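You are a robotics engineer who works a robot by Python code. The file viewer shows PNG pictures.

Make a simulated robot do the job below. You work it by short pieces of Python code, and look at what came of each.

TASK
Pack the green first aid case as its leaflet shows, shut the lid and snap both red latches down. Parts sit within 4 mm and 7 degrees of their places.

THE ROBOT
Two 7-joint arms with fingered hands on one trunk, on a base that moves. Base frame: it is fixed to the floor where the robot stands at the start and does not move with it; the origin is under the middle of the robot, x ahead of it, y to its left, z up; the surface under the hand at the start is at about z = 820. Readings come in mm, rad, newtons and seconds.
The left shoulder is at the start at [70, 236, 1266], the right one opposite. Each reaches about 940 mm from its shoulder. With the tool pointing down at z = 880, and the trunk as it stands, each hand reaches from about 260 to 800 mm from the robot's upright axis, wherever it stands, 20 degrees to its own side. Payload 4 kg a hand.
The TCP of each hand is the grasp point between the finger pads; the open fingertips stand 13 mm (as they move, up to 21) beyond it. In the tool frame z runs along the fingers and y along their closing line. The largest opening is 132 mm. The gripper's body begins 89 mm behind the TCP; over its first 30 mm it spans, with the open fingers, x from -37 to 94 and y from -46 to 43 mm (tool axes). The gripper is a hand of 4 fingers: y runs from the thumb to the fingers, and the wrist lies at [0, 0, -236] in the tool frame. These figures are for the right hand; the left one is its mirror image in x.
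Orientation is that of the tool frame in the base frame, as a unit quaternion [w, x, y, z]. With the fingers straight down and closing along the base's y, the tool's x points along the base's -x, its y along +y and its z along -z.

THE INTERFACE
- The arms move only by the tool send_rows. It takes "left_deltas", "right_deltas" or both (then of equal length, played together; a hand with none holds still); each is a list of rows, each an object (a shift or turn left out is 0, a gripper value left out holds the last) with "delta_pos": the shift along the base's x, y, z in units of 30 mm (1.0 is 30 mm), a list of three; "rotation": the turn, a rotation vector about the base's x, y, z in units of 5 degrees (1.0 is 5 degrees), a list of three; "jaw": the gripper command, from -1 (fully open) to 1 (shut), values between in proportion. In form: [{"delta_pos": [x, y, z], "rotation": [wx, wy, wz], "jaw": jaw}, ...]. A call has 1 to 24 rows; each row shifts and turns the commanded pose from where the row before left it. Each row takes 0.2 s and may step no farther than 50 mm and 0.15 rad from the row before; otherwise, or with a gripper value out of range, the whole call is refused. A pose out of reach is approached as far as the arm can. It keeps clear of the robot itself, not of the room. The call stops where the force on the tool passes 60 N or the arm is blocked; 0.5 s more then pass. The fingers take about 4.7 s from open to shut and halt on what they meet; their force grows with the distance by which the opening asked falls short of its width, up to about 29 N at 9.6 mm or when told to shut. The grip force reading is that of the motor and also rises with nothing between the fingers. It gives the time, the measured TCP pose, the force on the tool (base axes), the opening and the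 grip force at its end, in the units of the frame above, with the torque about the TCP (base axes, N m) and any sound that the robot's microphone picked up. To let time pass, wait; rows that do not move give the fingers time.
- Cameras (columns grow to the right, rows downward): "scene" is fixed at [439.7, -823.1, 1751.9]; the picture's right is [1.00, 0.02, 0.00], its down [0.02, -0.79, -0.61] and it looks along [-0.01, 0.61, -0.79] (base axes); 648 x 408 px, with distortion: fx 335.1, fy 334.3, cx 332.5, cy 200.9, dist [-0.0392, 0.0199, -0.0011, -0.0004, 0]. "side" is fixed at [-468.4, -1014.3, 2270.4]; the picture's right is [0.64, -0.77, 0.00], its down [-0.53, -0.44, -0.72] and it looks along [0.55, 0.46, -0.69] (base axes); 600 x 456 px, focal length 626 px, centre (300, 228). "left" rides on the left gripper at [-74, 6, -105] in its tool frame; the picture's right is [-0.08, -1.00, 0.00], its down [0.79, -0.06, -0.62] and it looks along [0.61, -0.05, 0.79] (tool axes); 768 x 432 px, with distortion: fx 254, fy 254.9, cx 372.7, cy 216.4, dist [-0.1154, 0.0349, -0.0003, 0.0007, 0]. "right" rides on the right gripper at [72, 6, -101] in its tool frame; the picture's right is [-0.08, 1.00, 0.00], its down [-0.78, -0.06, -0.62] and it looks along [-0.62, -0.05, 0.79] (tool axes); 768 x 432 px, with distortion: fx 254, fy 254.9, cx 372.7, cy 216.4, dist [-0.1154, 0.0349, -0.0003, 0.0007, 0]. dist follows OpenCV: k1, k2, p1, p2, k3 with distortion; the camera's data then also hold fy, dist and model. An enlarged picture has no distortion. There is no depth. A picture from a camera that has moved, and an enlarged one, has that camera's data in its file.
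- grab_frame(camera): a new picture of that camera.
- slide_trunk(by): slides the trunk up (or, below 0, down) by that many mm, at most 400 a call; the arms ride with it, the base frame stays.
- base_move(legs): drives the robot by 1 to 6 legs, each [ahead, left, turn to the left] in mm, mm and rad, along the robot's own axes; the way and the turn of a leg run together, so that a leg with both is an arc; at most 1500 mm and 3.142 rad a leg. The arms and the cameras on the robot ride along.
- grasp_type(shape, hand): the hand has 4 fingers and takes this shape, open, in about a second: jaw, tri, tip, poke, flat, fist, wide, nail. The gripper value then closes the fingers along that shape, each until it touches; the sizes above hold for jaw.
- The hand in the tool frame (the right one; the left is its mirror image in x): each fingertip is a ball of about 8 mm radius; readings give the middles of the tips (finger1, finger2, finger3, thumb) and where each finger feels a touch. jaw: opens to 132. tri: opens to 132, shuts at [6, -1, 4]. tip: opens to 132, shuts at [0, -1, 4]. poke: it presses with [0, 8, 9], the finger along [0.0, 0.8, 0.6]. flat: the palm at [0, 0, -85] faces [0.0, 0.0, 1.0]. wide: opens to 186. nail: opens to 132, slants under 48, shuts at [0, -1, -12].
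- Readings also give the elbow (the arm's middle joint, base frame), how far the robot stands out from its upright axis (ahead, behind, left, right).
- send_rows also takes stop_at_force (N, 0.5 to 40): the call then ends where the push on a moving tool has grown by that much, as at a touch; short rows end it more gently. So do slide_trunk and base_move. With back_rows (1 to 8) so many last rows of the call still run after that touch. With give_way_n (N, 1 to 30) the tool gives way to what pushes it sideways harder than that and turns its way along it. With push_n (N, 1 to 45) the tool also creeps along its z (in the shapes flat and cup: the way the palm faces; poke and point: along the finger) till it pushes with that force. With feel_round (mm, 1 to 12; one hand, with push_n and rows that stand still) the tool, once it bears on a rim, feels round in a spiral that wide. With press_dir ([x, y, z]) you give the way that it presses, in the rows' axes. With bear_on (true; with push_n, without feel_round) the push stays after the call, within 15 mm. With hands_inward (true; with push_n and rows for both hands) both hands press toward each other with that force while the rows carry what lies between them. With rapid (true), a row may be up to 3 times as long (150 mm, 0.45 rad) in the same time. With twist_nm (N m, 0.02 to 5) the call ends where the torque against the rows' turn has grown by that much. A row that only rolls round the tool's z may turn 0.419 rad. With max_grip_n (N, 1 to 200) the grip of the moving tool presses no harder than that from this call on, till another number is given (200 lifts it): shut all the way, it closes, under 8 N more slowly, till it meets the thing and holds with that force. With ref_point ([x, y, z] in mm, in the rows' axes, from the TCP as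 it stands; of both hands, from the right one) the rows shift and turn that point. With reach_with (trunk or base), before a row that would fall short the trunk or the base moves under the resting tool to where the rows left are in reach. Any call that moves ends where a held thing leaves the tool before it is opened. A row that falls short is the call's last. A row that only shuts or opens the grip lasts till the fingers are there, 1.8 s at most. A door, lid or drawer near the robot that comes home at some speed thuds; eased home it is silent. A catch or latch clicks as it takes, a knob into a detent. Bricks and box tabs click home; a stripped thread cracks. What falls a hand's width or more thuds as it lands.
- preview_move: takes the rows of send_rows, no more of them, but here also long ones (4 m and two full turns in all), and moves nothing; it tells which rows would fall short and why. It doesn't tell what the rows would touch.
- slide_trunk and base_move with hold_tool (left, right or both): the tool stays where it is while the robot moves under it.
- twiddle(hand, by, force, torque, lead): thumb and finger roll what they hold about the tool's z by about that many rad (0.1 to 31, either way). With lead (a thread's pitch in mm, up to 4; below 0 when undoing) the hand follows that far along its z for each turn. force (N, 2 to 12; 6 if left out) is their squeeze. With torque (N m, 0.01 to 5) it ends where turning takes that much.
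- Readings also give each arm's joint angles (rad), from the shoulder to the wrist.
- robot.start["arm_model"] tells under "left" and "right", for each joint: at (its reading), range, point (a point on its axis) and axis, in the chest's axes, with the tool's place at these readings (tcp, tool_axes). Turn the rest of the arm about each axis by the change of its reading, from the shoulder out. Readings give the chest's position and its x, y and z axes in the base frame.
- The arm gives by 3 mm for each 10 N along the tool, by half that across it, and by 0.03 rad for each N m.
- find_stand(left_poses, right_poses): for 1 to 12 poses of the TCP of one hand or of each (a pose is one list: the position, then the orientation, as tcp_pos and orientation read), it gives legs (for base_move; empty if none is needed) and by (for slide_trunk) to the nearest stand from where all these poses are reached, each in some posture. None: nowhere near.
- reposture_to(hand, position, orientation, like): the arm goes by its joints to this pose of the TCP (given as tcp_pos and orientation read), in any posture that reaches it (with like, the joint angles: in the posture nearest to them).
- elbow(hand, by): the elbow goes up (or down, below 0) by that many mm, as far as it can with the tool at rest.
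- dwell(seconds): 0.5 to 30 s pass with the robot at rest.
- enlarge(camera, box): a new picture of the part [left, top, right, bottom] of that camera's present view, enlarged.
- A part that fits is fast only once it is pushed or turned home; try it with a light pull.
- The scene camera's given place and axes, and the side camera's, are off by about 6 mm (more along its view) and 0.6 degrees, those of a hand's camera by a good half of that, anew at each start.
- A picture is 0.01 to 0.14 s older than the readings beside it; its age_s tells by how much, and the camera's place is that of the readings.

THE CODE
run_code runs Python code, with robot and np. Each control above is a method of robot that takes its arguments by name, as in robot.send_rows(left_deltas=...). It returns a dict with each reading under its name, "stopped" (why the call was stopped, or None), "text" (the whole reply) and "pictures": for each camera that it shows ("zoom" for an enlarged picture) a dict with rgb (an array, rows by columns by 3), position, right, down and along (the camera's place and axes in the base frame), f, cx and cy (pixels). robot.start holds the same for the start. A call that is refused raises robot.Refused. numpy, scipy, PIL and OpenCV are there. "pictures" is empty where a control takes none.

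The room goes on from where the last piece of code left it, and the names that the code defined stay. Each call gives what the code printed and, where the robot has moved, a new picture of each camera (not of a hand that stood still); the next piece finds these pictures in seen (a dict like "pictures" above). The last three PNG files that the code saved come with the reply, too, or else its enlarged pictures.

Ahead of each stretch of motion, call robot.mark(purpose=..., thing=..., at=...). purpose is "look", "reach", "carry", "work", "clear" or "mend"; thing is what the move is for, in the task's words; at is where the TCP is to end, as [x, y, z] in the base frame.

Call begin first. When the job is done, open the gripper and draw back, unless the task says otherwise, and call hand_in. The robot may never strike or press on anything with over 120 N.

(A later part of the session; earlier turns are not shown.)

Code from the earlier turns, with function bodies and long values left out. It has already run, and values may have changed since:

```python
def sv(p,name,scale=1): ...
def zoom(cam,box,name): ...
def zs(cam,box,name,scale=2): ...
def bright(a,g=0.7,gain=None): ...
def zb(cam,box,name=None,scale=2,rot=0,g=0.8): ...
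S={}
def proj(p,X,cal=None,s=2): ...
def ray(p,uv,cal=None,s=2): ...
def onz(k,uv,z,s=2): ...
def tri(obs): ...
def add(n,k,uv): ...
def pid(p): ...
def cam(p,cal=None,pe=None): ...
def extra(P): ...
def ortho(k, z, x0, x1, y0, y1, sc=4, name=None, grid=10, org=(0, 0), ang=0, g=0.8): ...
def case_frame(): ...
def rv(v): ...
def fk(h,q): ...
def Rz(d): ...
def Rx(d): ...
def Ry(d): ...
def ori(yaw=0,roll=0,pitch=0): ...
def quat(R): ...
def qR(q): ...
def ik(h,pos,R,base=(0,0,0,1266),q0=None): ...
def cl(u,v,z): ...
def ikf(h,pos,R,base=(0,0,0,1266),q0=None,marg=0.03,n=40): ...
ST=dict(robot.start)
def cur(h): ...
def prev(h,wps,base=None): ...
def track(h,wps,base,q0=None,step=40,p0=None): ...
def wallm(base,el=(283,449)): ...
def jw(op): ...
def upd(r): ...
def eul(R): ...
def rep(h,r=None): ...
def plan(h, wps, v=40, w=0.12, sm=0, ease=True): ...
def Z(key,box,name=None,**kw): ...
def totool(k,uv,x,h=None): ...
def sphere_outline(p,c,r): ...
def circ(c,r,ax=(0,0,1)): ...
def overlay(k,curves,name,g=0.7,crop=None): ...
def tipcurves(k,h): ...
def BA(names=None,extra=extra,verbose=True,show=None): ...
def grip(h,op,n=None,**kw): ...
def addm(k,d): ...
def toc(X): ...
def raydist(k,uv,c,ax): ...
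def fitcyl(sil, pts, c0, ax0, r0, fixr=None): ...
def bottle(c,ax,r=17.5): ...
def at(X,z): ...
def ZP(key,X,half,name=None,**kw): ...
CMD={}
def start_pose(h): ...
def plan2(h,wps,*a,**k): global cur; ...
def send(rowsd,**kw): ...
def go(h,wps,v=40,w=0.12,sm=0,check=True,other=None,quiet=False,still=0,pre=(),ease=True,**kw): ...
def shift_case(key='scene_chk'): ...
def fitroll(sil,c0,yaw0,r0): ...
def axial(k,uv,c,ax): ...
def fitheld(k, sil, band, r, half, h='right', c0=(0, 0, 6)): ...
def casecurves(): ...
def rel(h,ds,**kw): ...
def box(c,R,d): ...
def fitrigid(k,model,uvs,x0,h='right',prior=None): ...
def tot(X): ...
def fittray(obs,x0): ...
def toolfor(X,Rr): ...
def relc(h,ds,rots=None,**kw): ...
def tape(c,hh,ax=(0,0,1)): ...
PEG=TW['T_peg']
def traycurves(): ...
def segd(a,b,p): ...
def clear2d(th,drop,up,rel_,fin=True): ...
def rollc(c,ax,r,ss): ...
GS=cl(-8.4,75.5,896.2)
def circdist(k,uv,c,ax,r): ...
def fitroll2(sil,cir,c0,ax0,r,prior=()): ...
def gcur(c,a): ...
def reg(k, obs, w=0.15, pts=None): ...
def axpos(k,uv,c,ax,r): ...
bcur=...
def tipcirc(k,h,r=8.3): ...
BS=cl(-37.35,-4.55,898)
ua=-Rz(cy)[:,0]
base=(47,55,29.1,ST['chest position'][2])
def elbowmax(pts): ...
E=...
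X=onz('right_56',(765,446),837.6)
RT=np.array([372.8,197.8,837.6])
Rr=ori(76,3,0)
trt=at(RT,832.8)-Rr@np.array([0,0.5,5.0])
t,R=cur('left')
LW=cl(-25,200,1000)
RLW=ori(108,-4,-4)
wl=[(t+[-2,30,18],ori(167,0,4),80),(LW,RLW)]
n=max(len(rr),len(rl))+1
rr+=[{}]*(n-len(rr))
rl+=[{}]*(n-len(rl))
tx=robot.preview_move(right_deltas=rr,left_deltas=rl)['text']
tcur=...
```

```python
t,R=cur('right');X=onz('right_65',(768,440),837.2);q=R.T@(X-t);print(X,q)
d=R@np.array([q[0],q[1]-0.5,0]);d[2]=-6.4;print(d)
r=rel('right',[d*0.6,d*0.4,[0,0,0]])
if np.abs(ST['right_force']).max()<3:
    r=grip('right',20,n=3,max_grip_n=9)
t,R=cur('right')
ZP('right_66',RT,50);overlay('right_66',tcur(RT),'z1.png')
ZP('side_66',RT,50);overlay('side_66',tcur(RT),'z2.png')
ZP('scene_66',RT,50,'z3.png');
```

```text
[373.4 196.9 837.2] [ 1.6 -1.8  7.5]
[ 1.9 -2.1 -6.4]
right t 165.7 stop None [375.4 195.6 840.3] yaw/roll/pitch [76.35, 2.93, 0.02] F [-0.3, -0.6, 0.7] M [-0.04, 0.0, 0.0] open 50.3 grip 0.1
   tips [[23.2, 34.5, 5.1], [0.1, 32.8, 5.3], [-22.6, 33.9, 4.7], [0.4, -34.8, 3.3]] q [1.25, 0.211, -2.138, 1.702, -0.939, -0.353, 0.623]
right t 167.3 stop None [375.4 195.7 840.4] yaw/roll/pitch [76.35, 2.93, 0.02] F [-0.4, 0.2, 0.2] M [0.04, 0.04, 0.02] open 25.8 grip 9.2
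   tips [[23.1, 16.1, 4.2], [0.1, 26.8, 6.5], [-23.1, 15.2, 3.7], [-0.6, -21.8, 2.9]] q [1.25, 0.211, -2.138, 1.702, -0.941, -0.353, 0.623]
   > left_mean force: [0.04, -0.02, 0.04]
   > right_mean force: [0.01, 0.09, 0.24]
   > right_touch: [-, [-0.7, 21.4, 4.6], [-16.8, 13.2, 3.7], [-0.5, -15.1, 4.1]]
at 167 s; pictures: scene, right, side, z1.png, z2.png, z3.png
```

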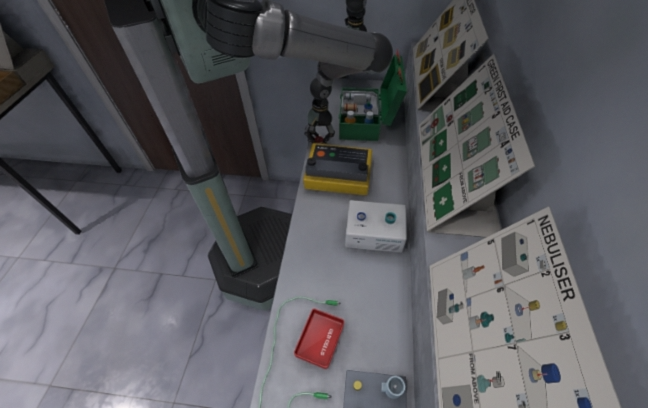

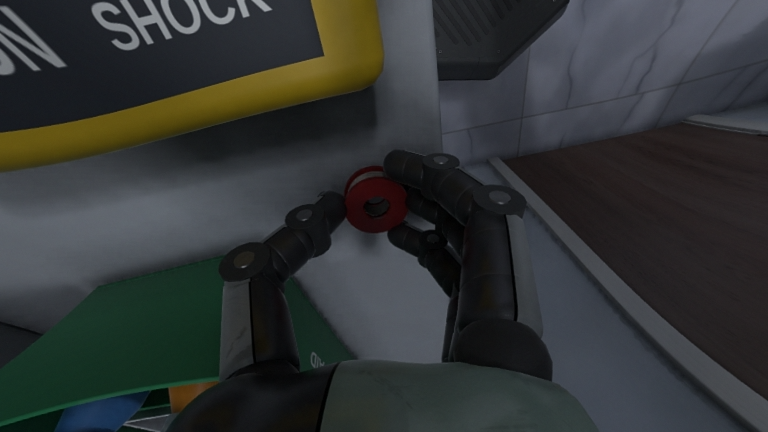

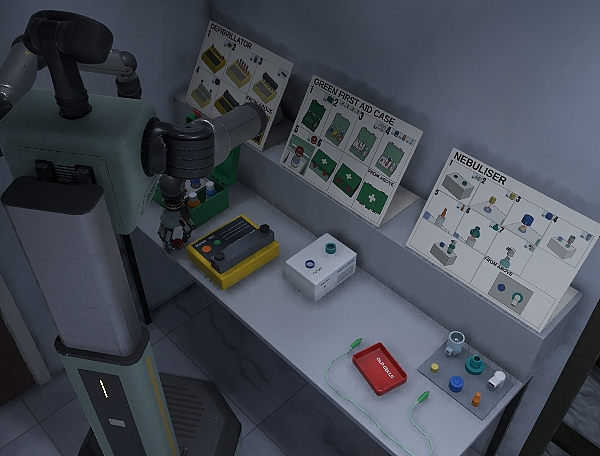

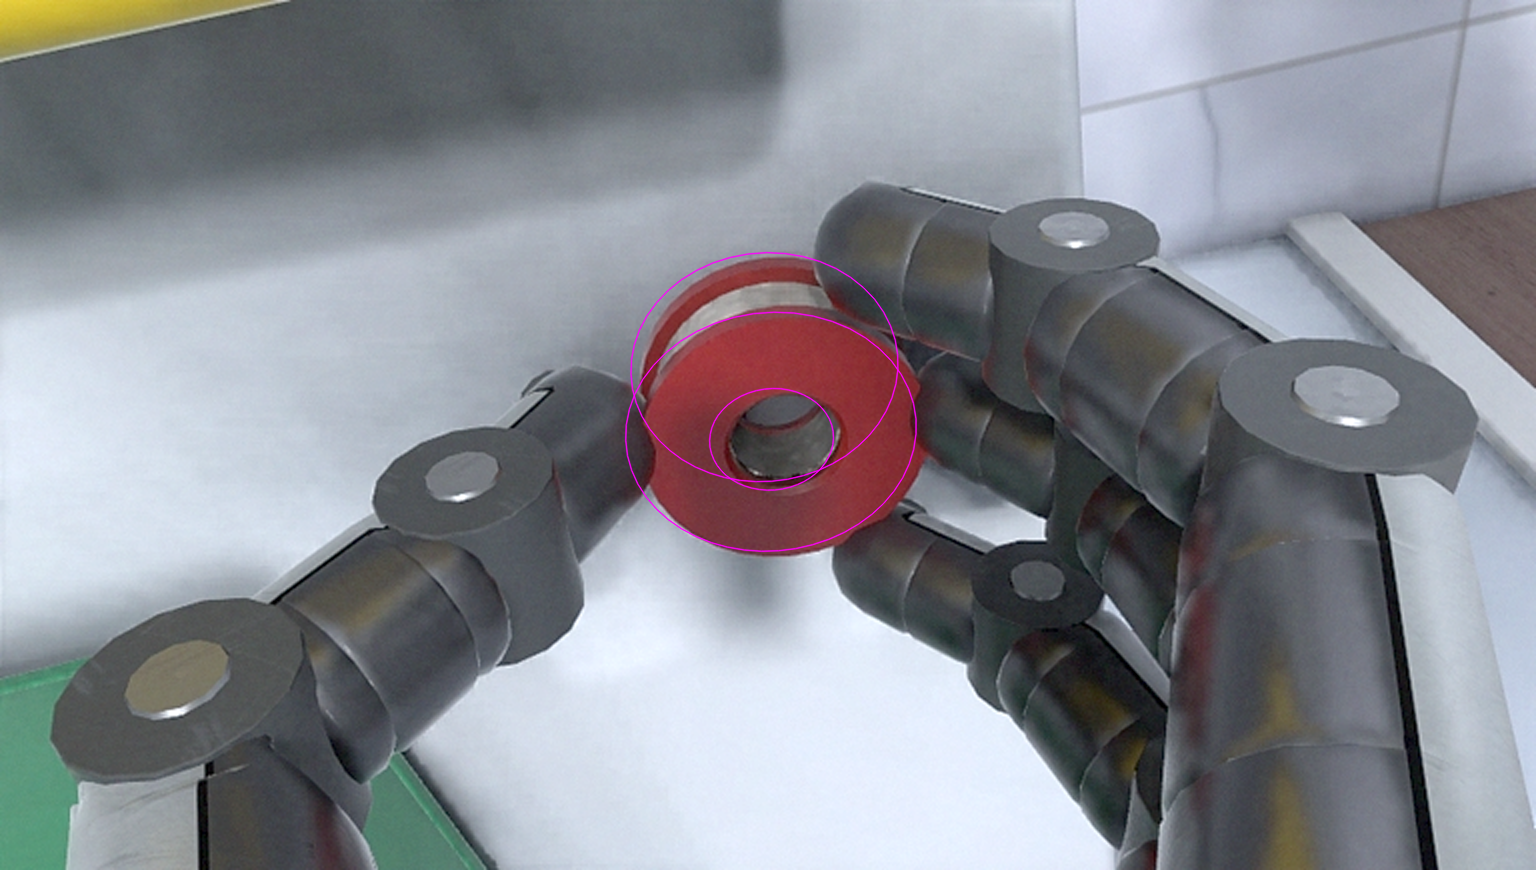

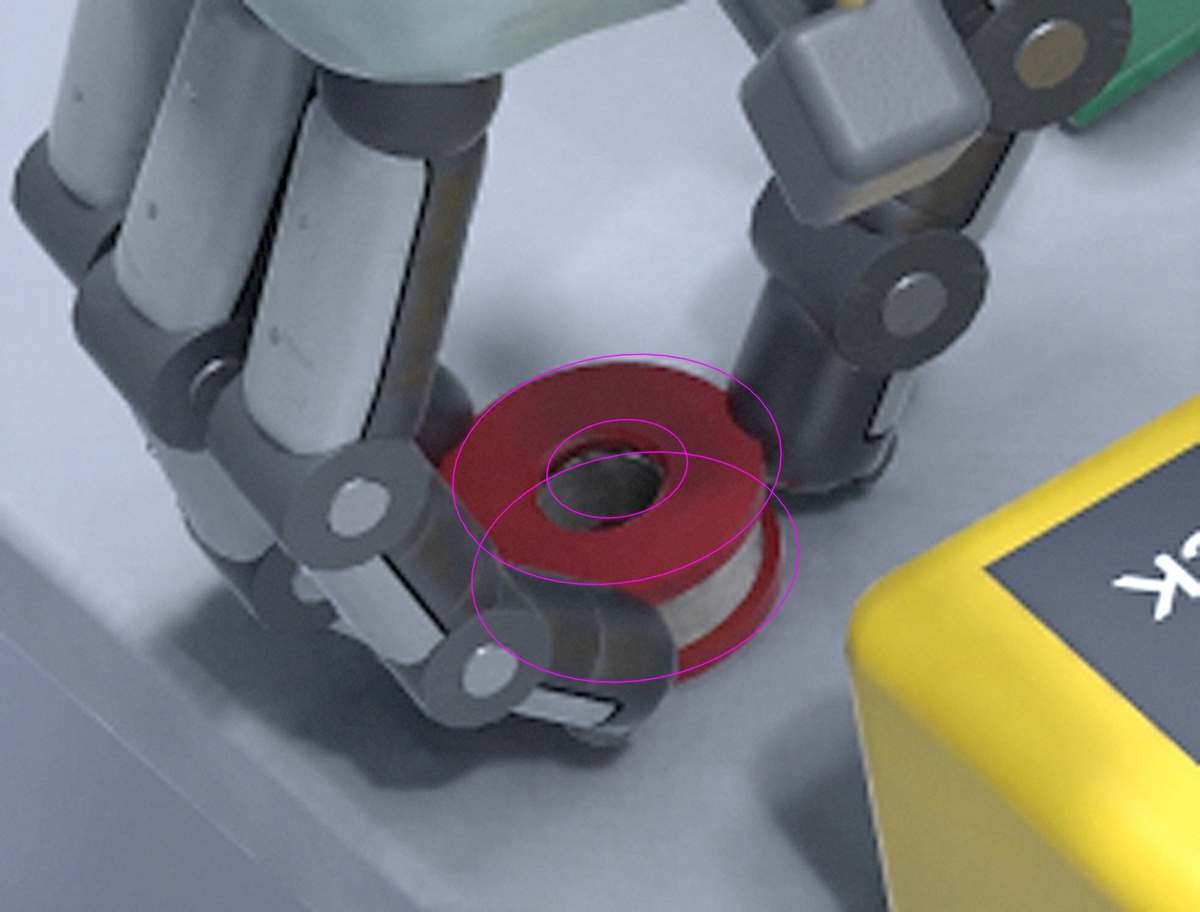

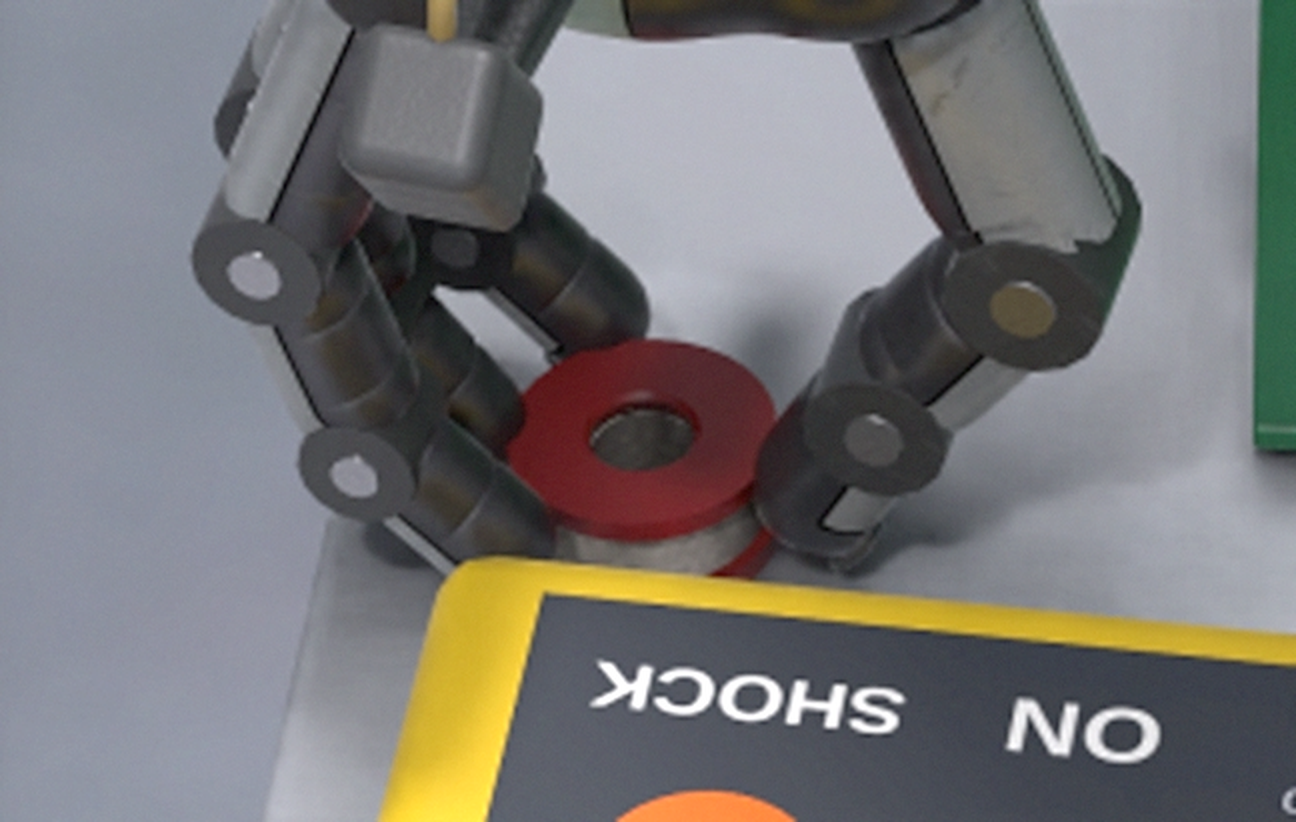

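```python
X=onz('right_66',(786,440),837.3);rt_t=R.T@(X-t);rn_t=R.T@np.array([0,0,1.]);print(rt_t)
Rk=ori(100,2.93,0);tk=at(PEG,907+15.3)-Rk@rt_t;print(tk,toc(tk))
robot.mark(purpose='carry',thing='red tape',at=tk.tolist())
r=go('right',[(t+[0,0,28],None)],v=9)
if ST['right_finger_force']>6 and ST['right_opening']>23:
    t,R=cur('right')
    r=go('right',[(t+[6,4,65],ori(79,3,0)),(np.array([430,235,970.]),ori(85,3,0)),(at(tk,970)+[-20,-12,0],Rk),(tk+[0,0,28],Rk)],v=28,sm=10,still=2)
    t,R=cur('right');X=t+R@rt_t;print(toc(X))
    pegc=[circ(PEG,6),circ(at(PEG,907),6)]
    ZP('right_67',X-[0,0,20],50);overlay('right_67',tcur(X)+pegc+traycurves(),'z1.png')
    ZP('left_67',X-[0,0,20],45);overlay('left_67',tcur(X)+pegc+traycurves(),'z2.png')
    ZP('scene_67',X-[0,0,20],50);overlay('scene_67',tcur(X)+pegc,'z3.png')
```

```text
[-1.7  4.6  3.3]
[576.9 319.1 925.4] [ 39.7  -5.  925.4]
5 rows; target [375.4 195.7 868.4] cmd [375.3 195.8 867.5]
right t 168.6 stop None [376.4 196.1 869. ] yaw/roll/pitch [76.35, 2.93, 0.02] F [0.1, -0.7, 0.9] M [0.01, 0.01, -0.03] open 25.9 grip 9.6
   tips [[23.1, 16.1, 4.2], [0.1, 26.8, 6.5], [-23.1, 15.2, 3.7], [-0.6, -21.8, 2.9]] q [1.299, 0.234, -2.105, 1.782, -0.997, -0.342, 0.675]
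   > right_touch: [-, [-1.9, 20.9, 4.5], [-16.5, 13.6, 3.1], [-0.8, -14.8, 3.5]]
15 rows; target [576.9 319.1 953.4] cmd [576.6 319.  953. ]
right t 172.3 stop None [578.5 319.7 953.2] yaw/roll/pitch [99.75, 2.83, -0.16] F [0.5, 0.7, -0.1] M [-0.01, -0.02, -0.02] open 25.8 grip 9.5
   tips [[23.1, 16.1, 4.2], [0.1, 25.4, 5.7], [-23.1, 15.2, 3.7], [-0.6, -21.8, 2.9]] q [1.515, 0.012, -2.122, 1.045, -1.056, 0.26, -0.129]
   > left_mean force: [-0.15, 0.18, 0.31]
   > right_mean force: [0.06, -0.1, -0.25]
   > right_touch: [-, [-0.9, 20.9, 5.6], [-16.8, 12.3, 4.6], [-1.3, -15.5, 3.6]]
[ 36.3  -3.7 950.1]
at 172 s; pictures: scene, right, side, z1.png, z2.png, z3.png
```

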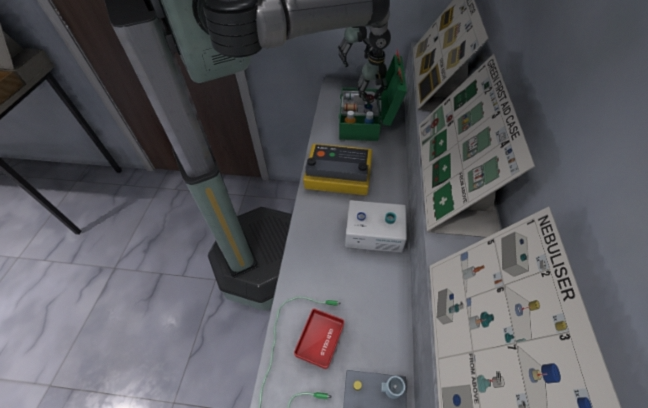

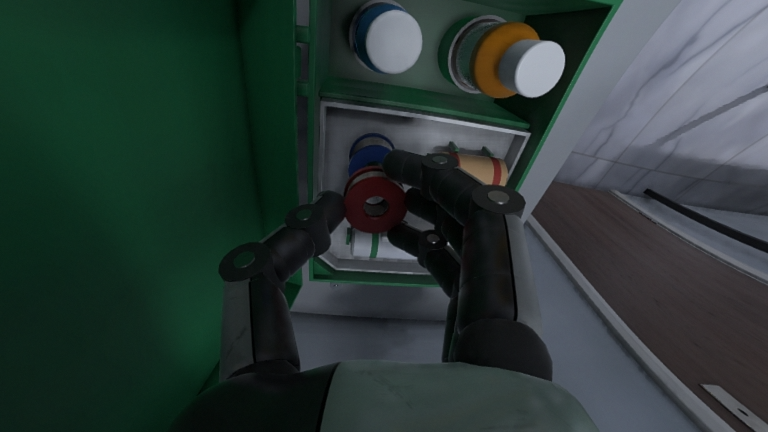

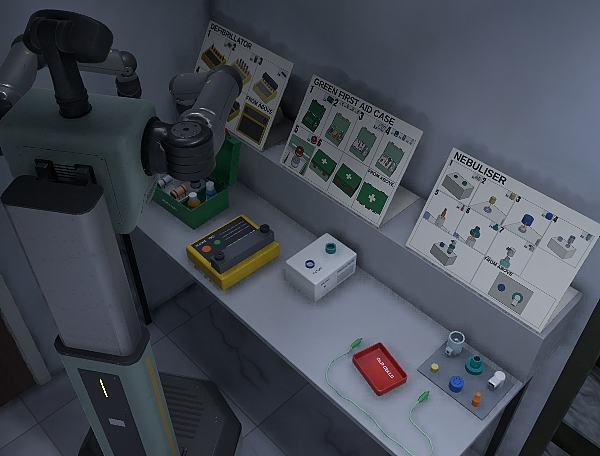

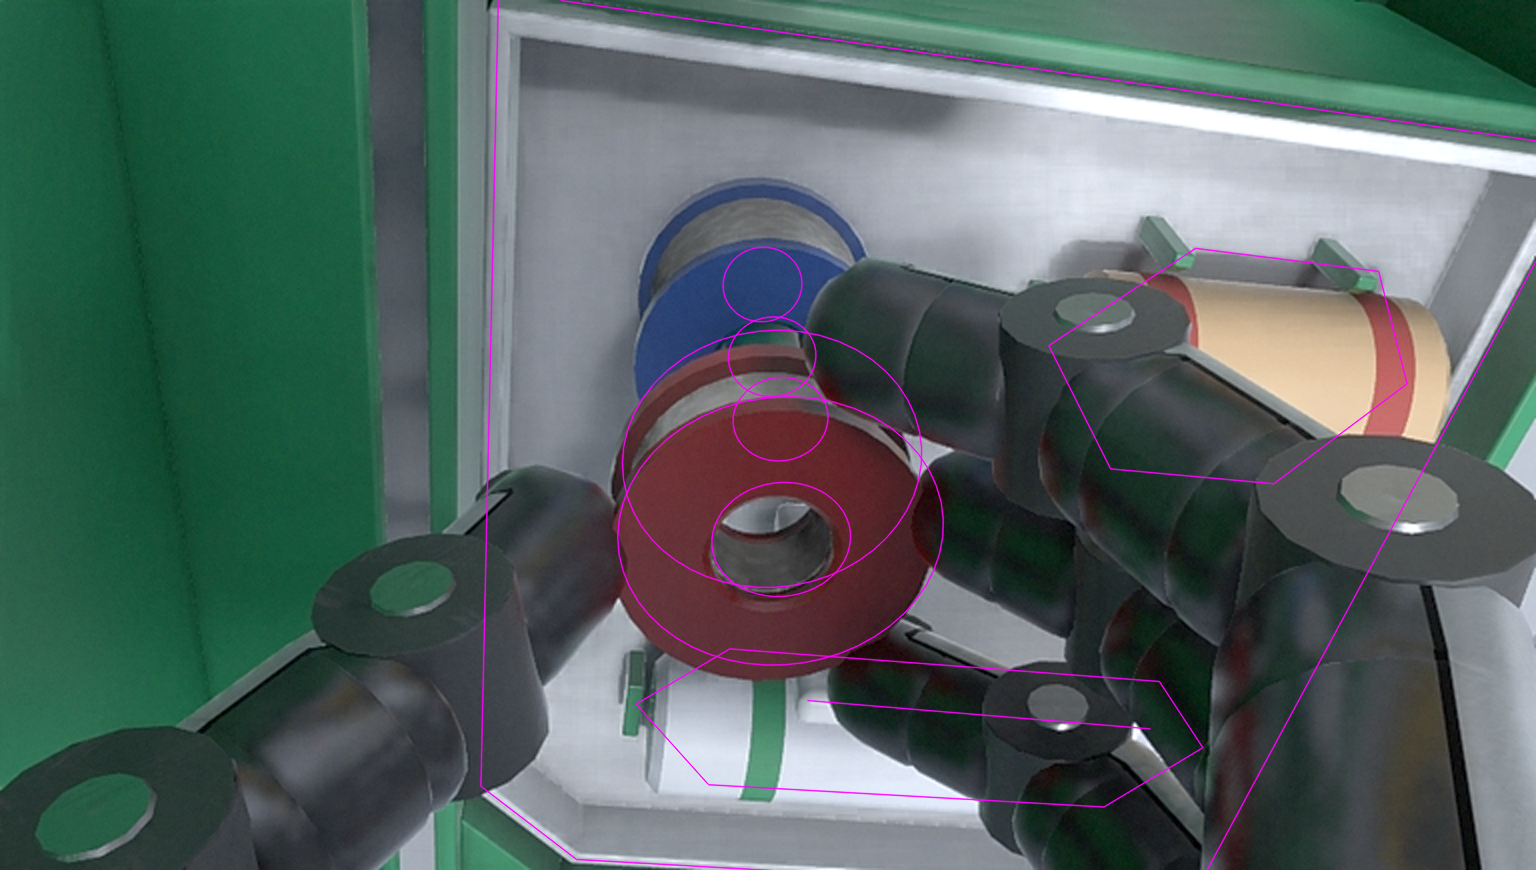

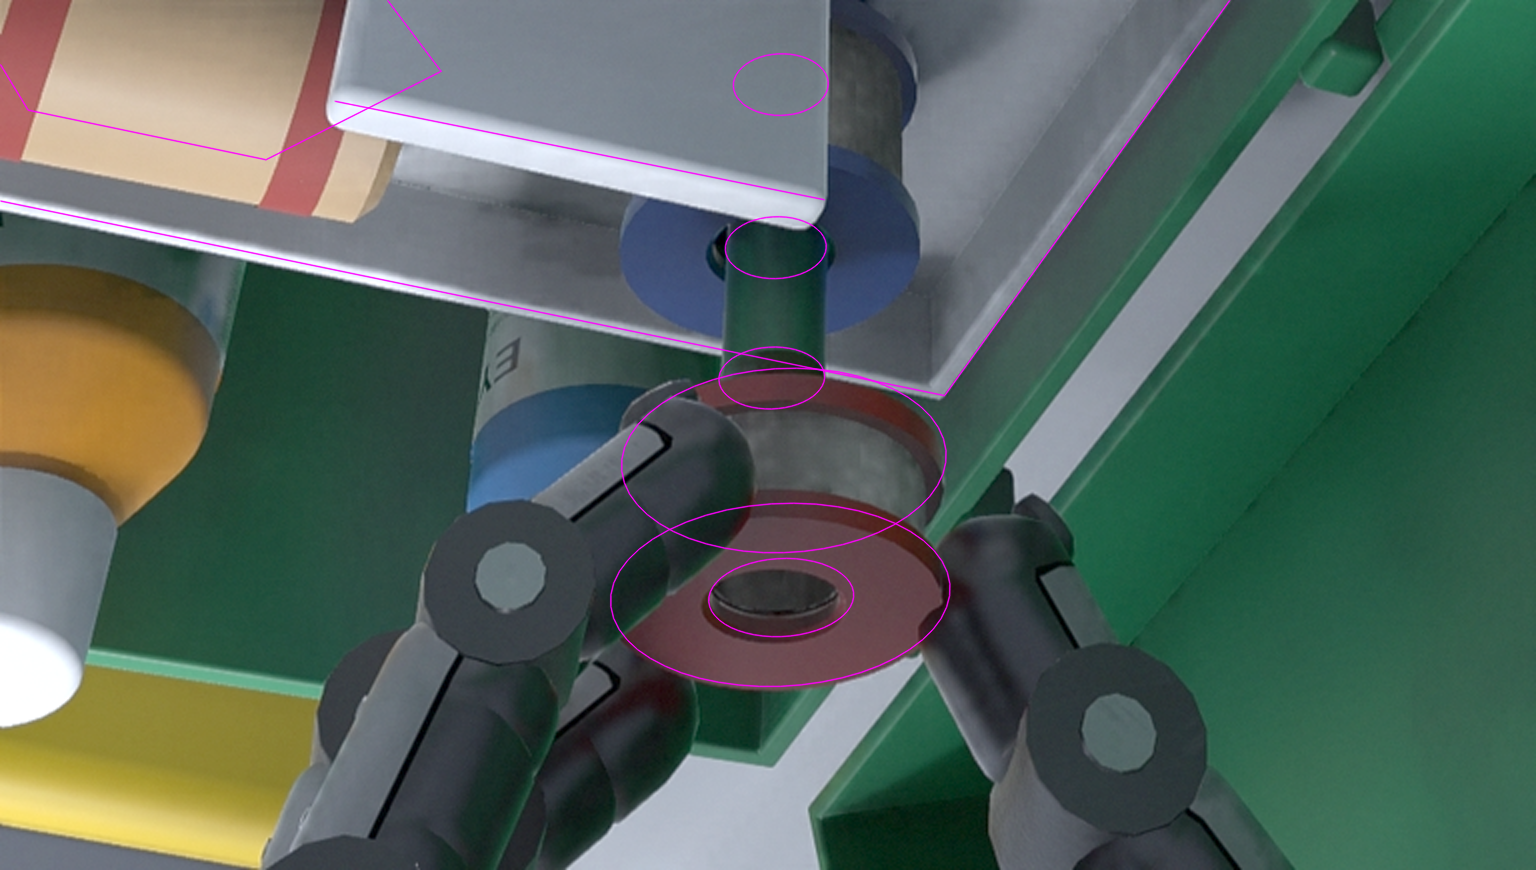

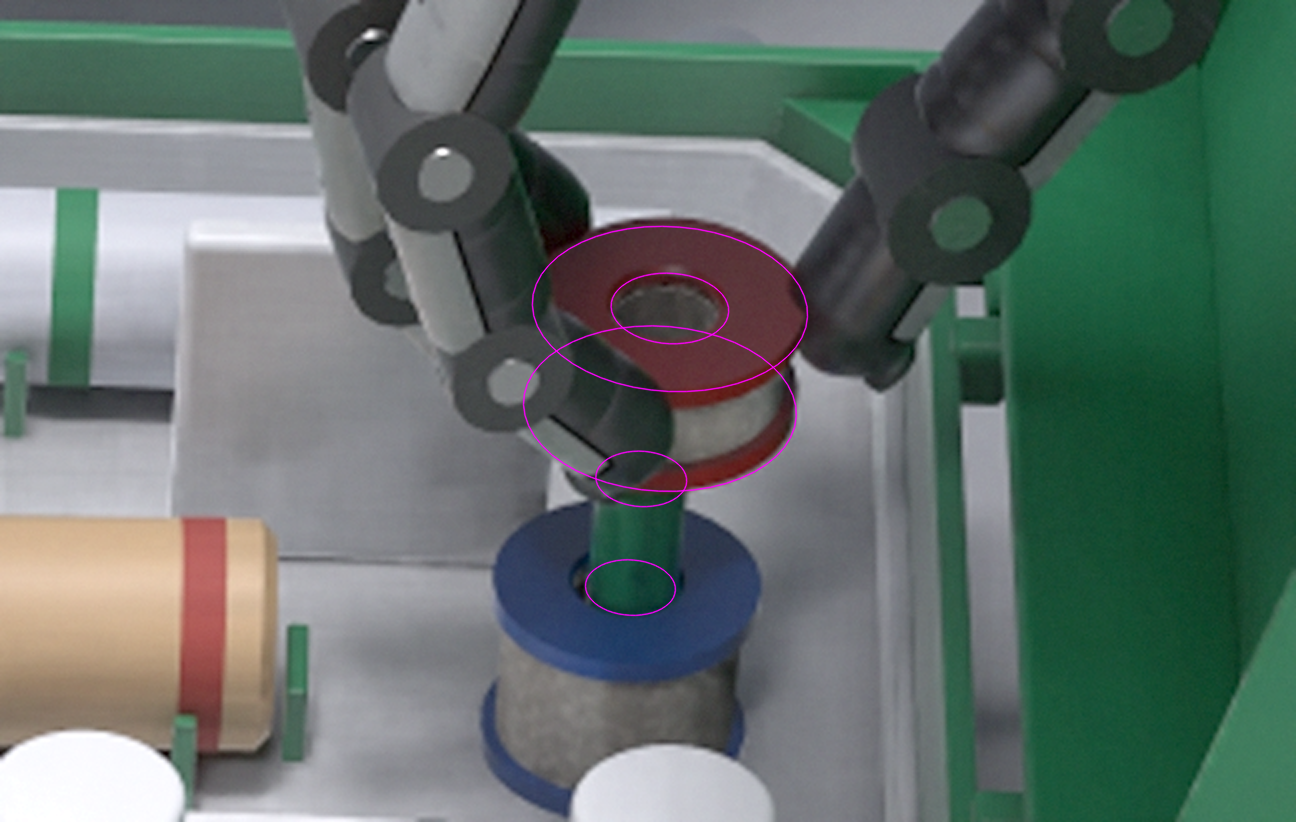

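```python
ob={'left_67':(770,251),'scene_67':(627,582),'right_67':(765,365)};orr={'left_67':(775,601),'scene_67':(671,306),'right_67':(772,553)}
for ks in (['left_67','scene_67'],['left_67','right_67'],list(ob)):
    B_=tri({k:ob[k] for k in ks});R_=tri({k:orr[k] for k in ks});print(toc(B_),toc(R_),toc(R_)-toc(B_)+[-0.8,0.4,0])
```

```text
[ 34.1  -4.3 907.7] [ 36.   -4.  950.5] [ 1.2  0.8 42.8]
[ 34.8  -3.9 907.8] [ 36.3  -2.9 950.9] [ 0.7  1.4 43.1]
[ 34.6  -3.9 907.7] [ 36.3  -3.2 950.6] [ 1.   1.2 42.9]
at 172 s; pictures: none, as the robot has not moved
```

```python
r=relc('right',[(-1.1,-1.1,-3),(0,0,-4),(0,0,-3),(0,0,-3),(0,0,-3),(0,0,0)],stop_at_force=2)
t,R=cur('right');X=t+R@rt_t;print(toc(X))
Xe=at(PEG,950.6-16)
ZP('right_68',Xe-[0,0,10],50,'z1.png')
ZP('left_68',Xe-[0,0,10],45);overlay('left_68',tcur(Xe)+pegc,'z2.png')
ZP('scene_68',Xe-[0,0,10],50);overlay('scene_68',tcur(Xe)+pegc,'z3.png');
```

```text
right t 173.7 stop None [577.5 318.6 937.7] yaw/roll/pitch [99.75, 2.83, -0.16] F [0.2, -0.3, 0.1] M [0.01, -0.02, -0.03] open 25.9 grip 9.2
   tips [[23.1, 16.1, 4.2], [0.1, 25.4, 5.7], [-23.1, 15.2, 3.7], [-0.1, -22.4, 3.8]] q [1.485, 0.007, -2.133, 1.025, -1.037, 0.25, -0.138]
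   > right_touch: [-, [-1.0, 21.2, 4.9], [-17.1, 12.0, 3.8], [-0.7, -15.1, 4.3]]
[ 35.3  -4.9 934.6]
at 174 s; pictures: scene, right, side, z1.png, z2.png, z3.png
```

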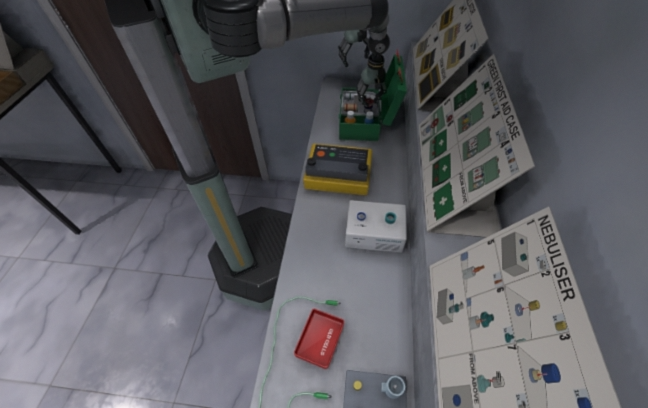

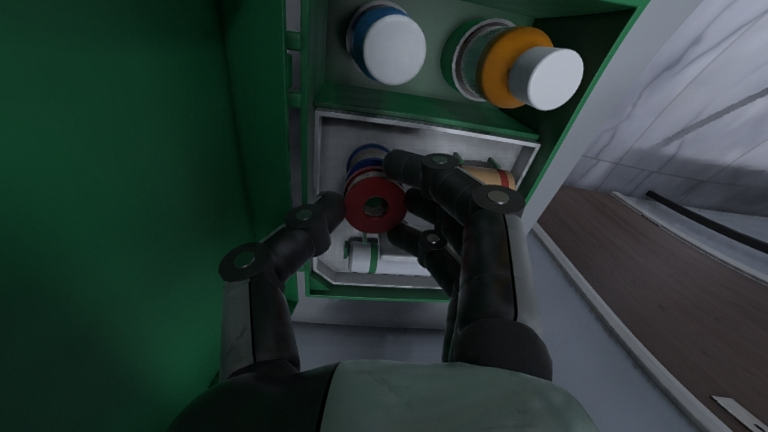

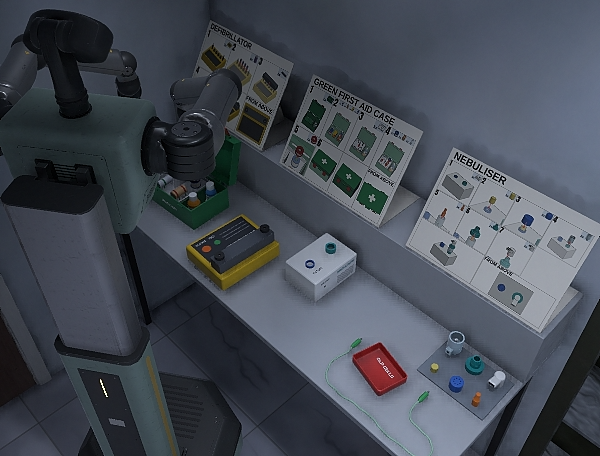

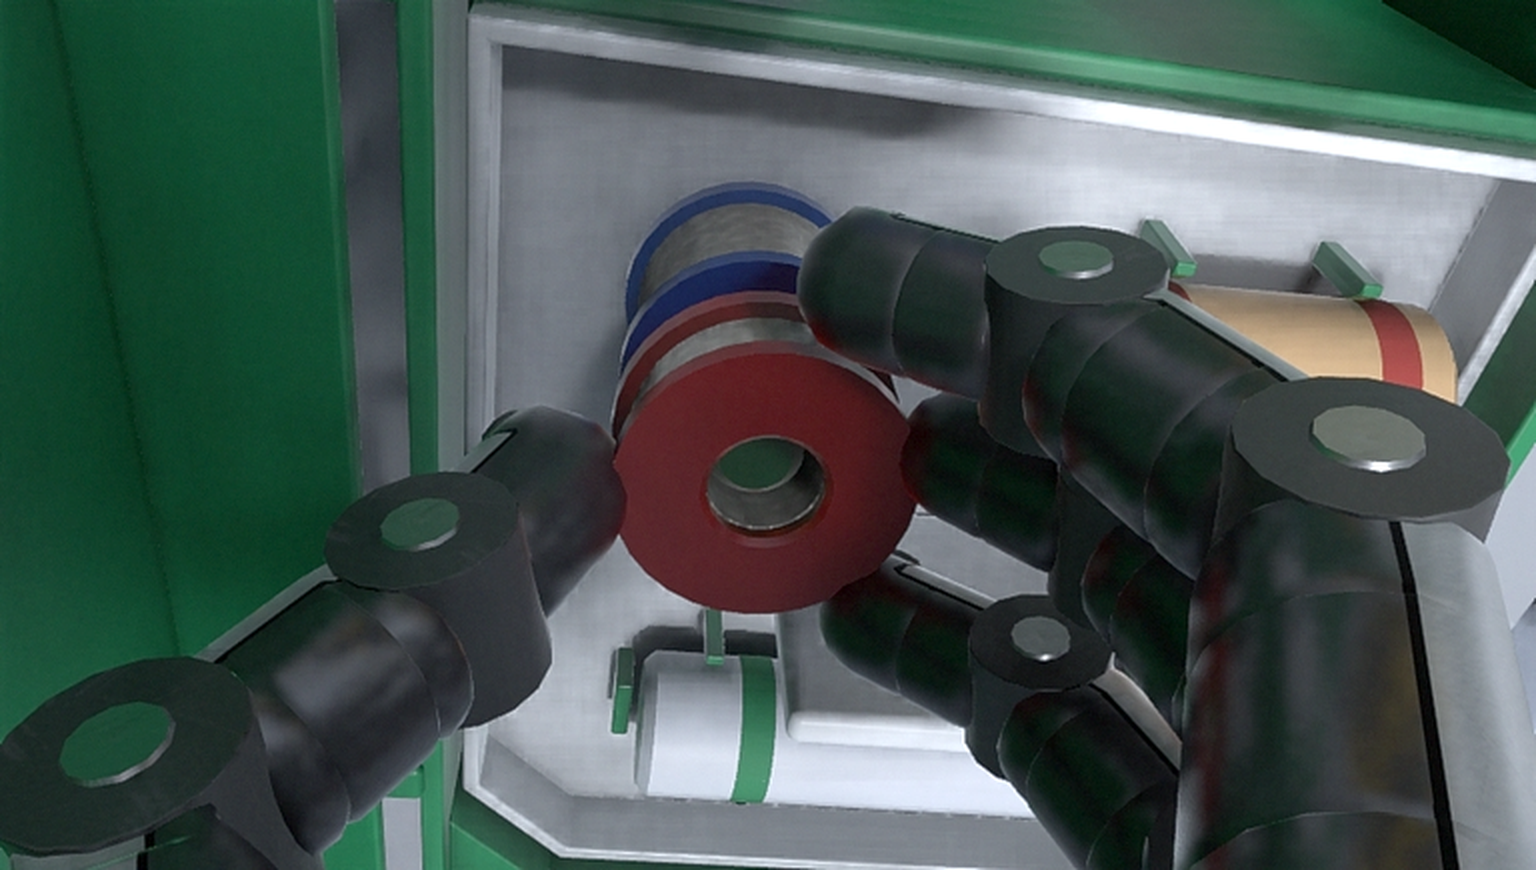

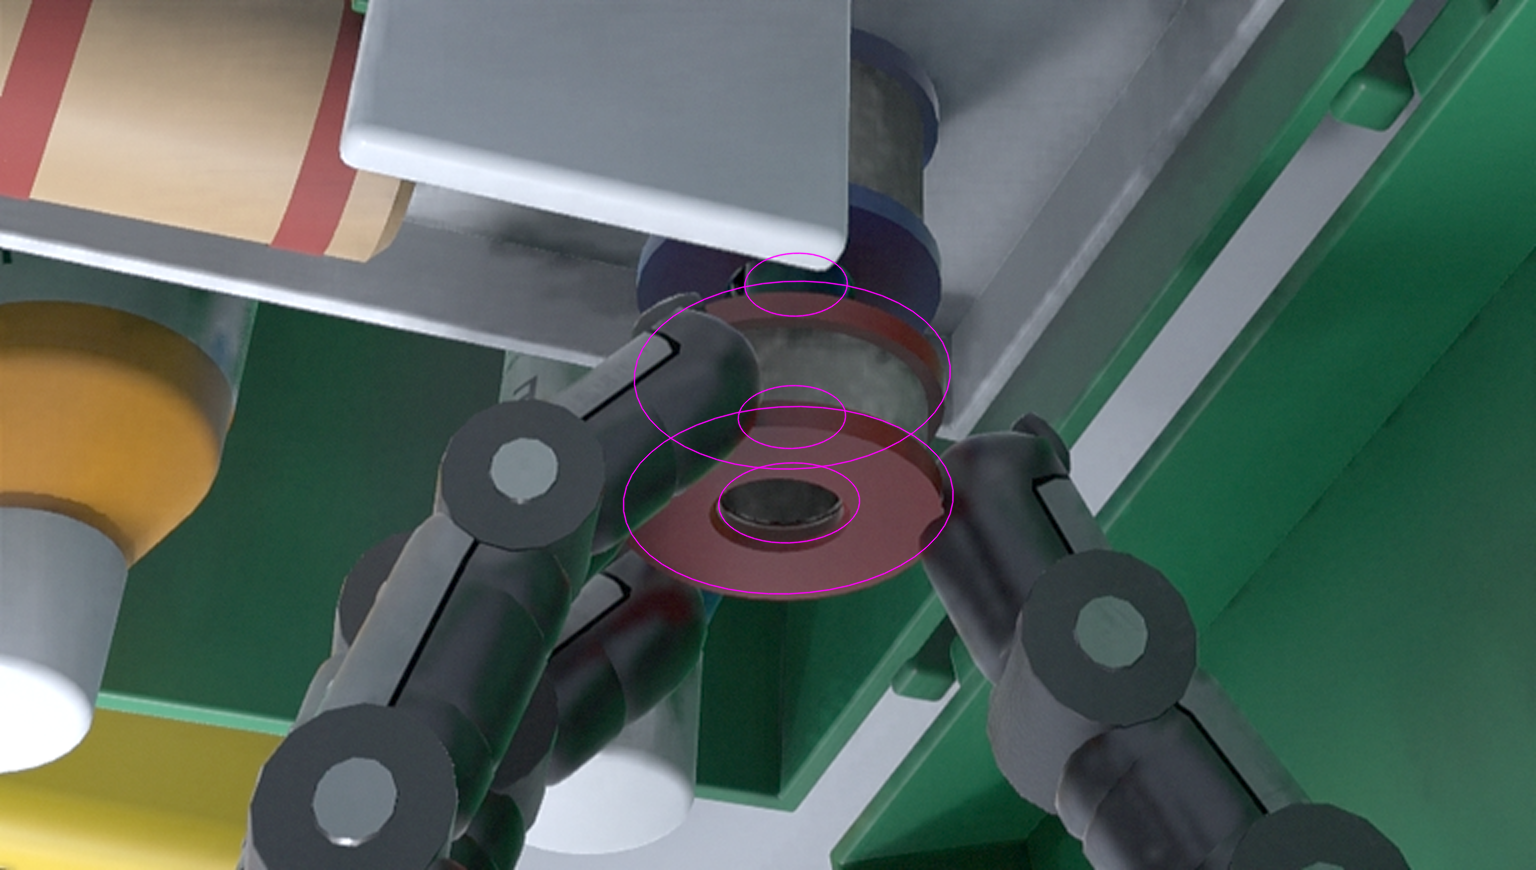

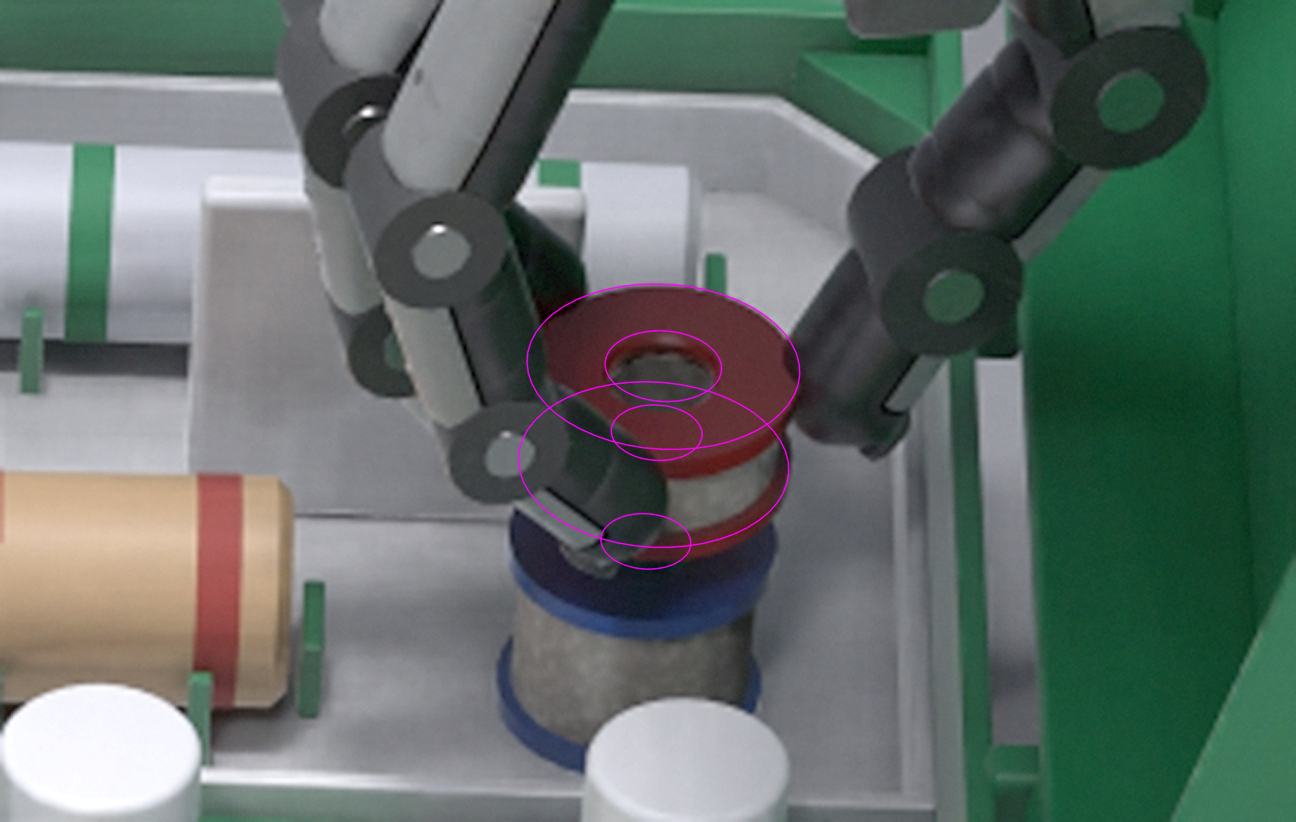

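```python
r=relc('right',[(0.4,0.5,-3),(0,0,-3.5),(0,0,-3),(0,0,-2),(0,0,0)],stop_at_force=2)
t,R=cur('right');X=t+R@rt_t;print(toc(X))
Xe=at(PEG,923)
ZP('left_69',Xe-[0,0,5],45);overlay('left_69',tcur(Xe)+pegc,'z2.png')
ZP('scene_69',Xe-[0,0,5],50);overlay('scene_69',tcur(Xe)+pegc,'z3.png');
```

```text
right t 174.9 stop None [576.1 317.7 926.6] yaw/roll/pitch [99.75, 2.83, -0.16] F [0.5, -0.8, 0.6] M [0.04, 0.01, 0.01] open 25.9 grip 9.3
   tips [[23.1, 16.1, 4.2], [0.2, 25.8, 4.6], [-23.1, 15.2, 3.7], [-0.1, -22.4, 3.8]] q [1.461, -0.009, -2.145, 0.988, -1.025, 0.251, -0.148]
   > right_touch: [-, [-1.2, 21.3, 5.6], [-16.5, 11.2, 4.1], [-0.4, -15.5, 5.0]]
[ 34.   -5.8 923.5]
at 175 s; pictures: scene, right, side, z2.png, z3.png
```

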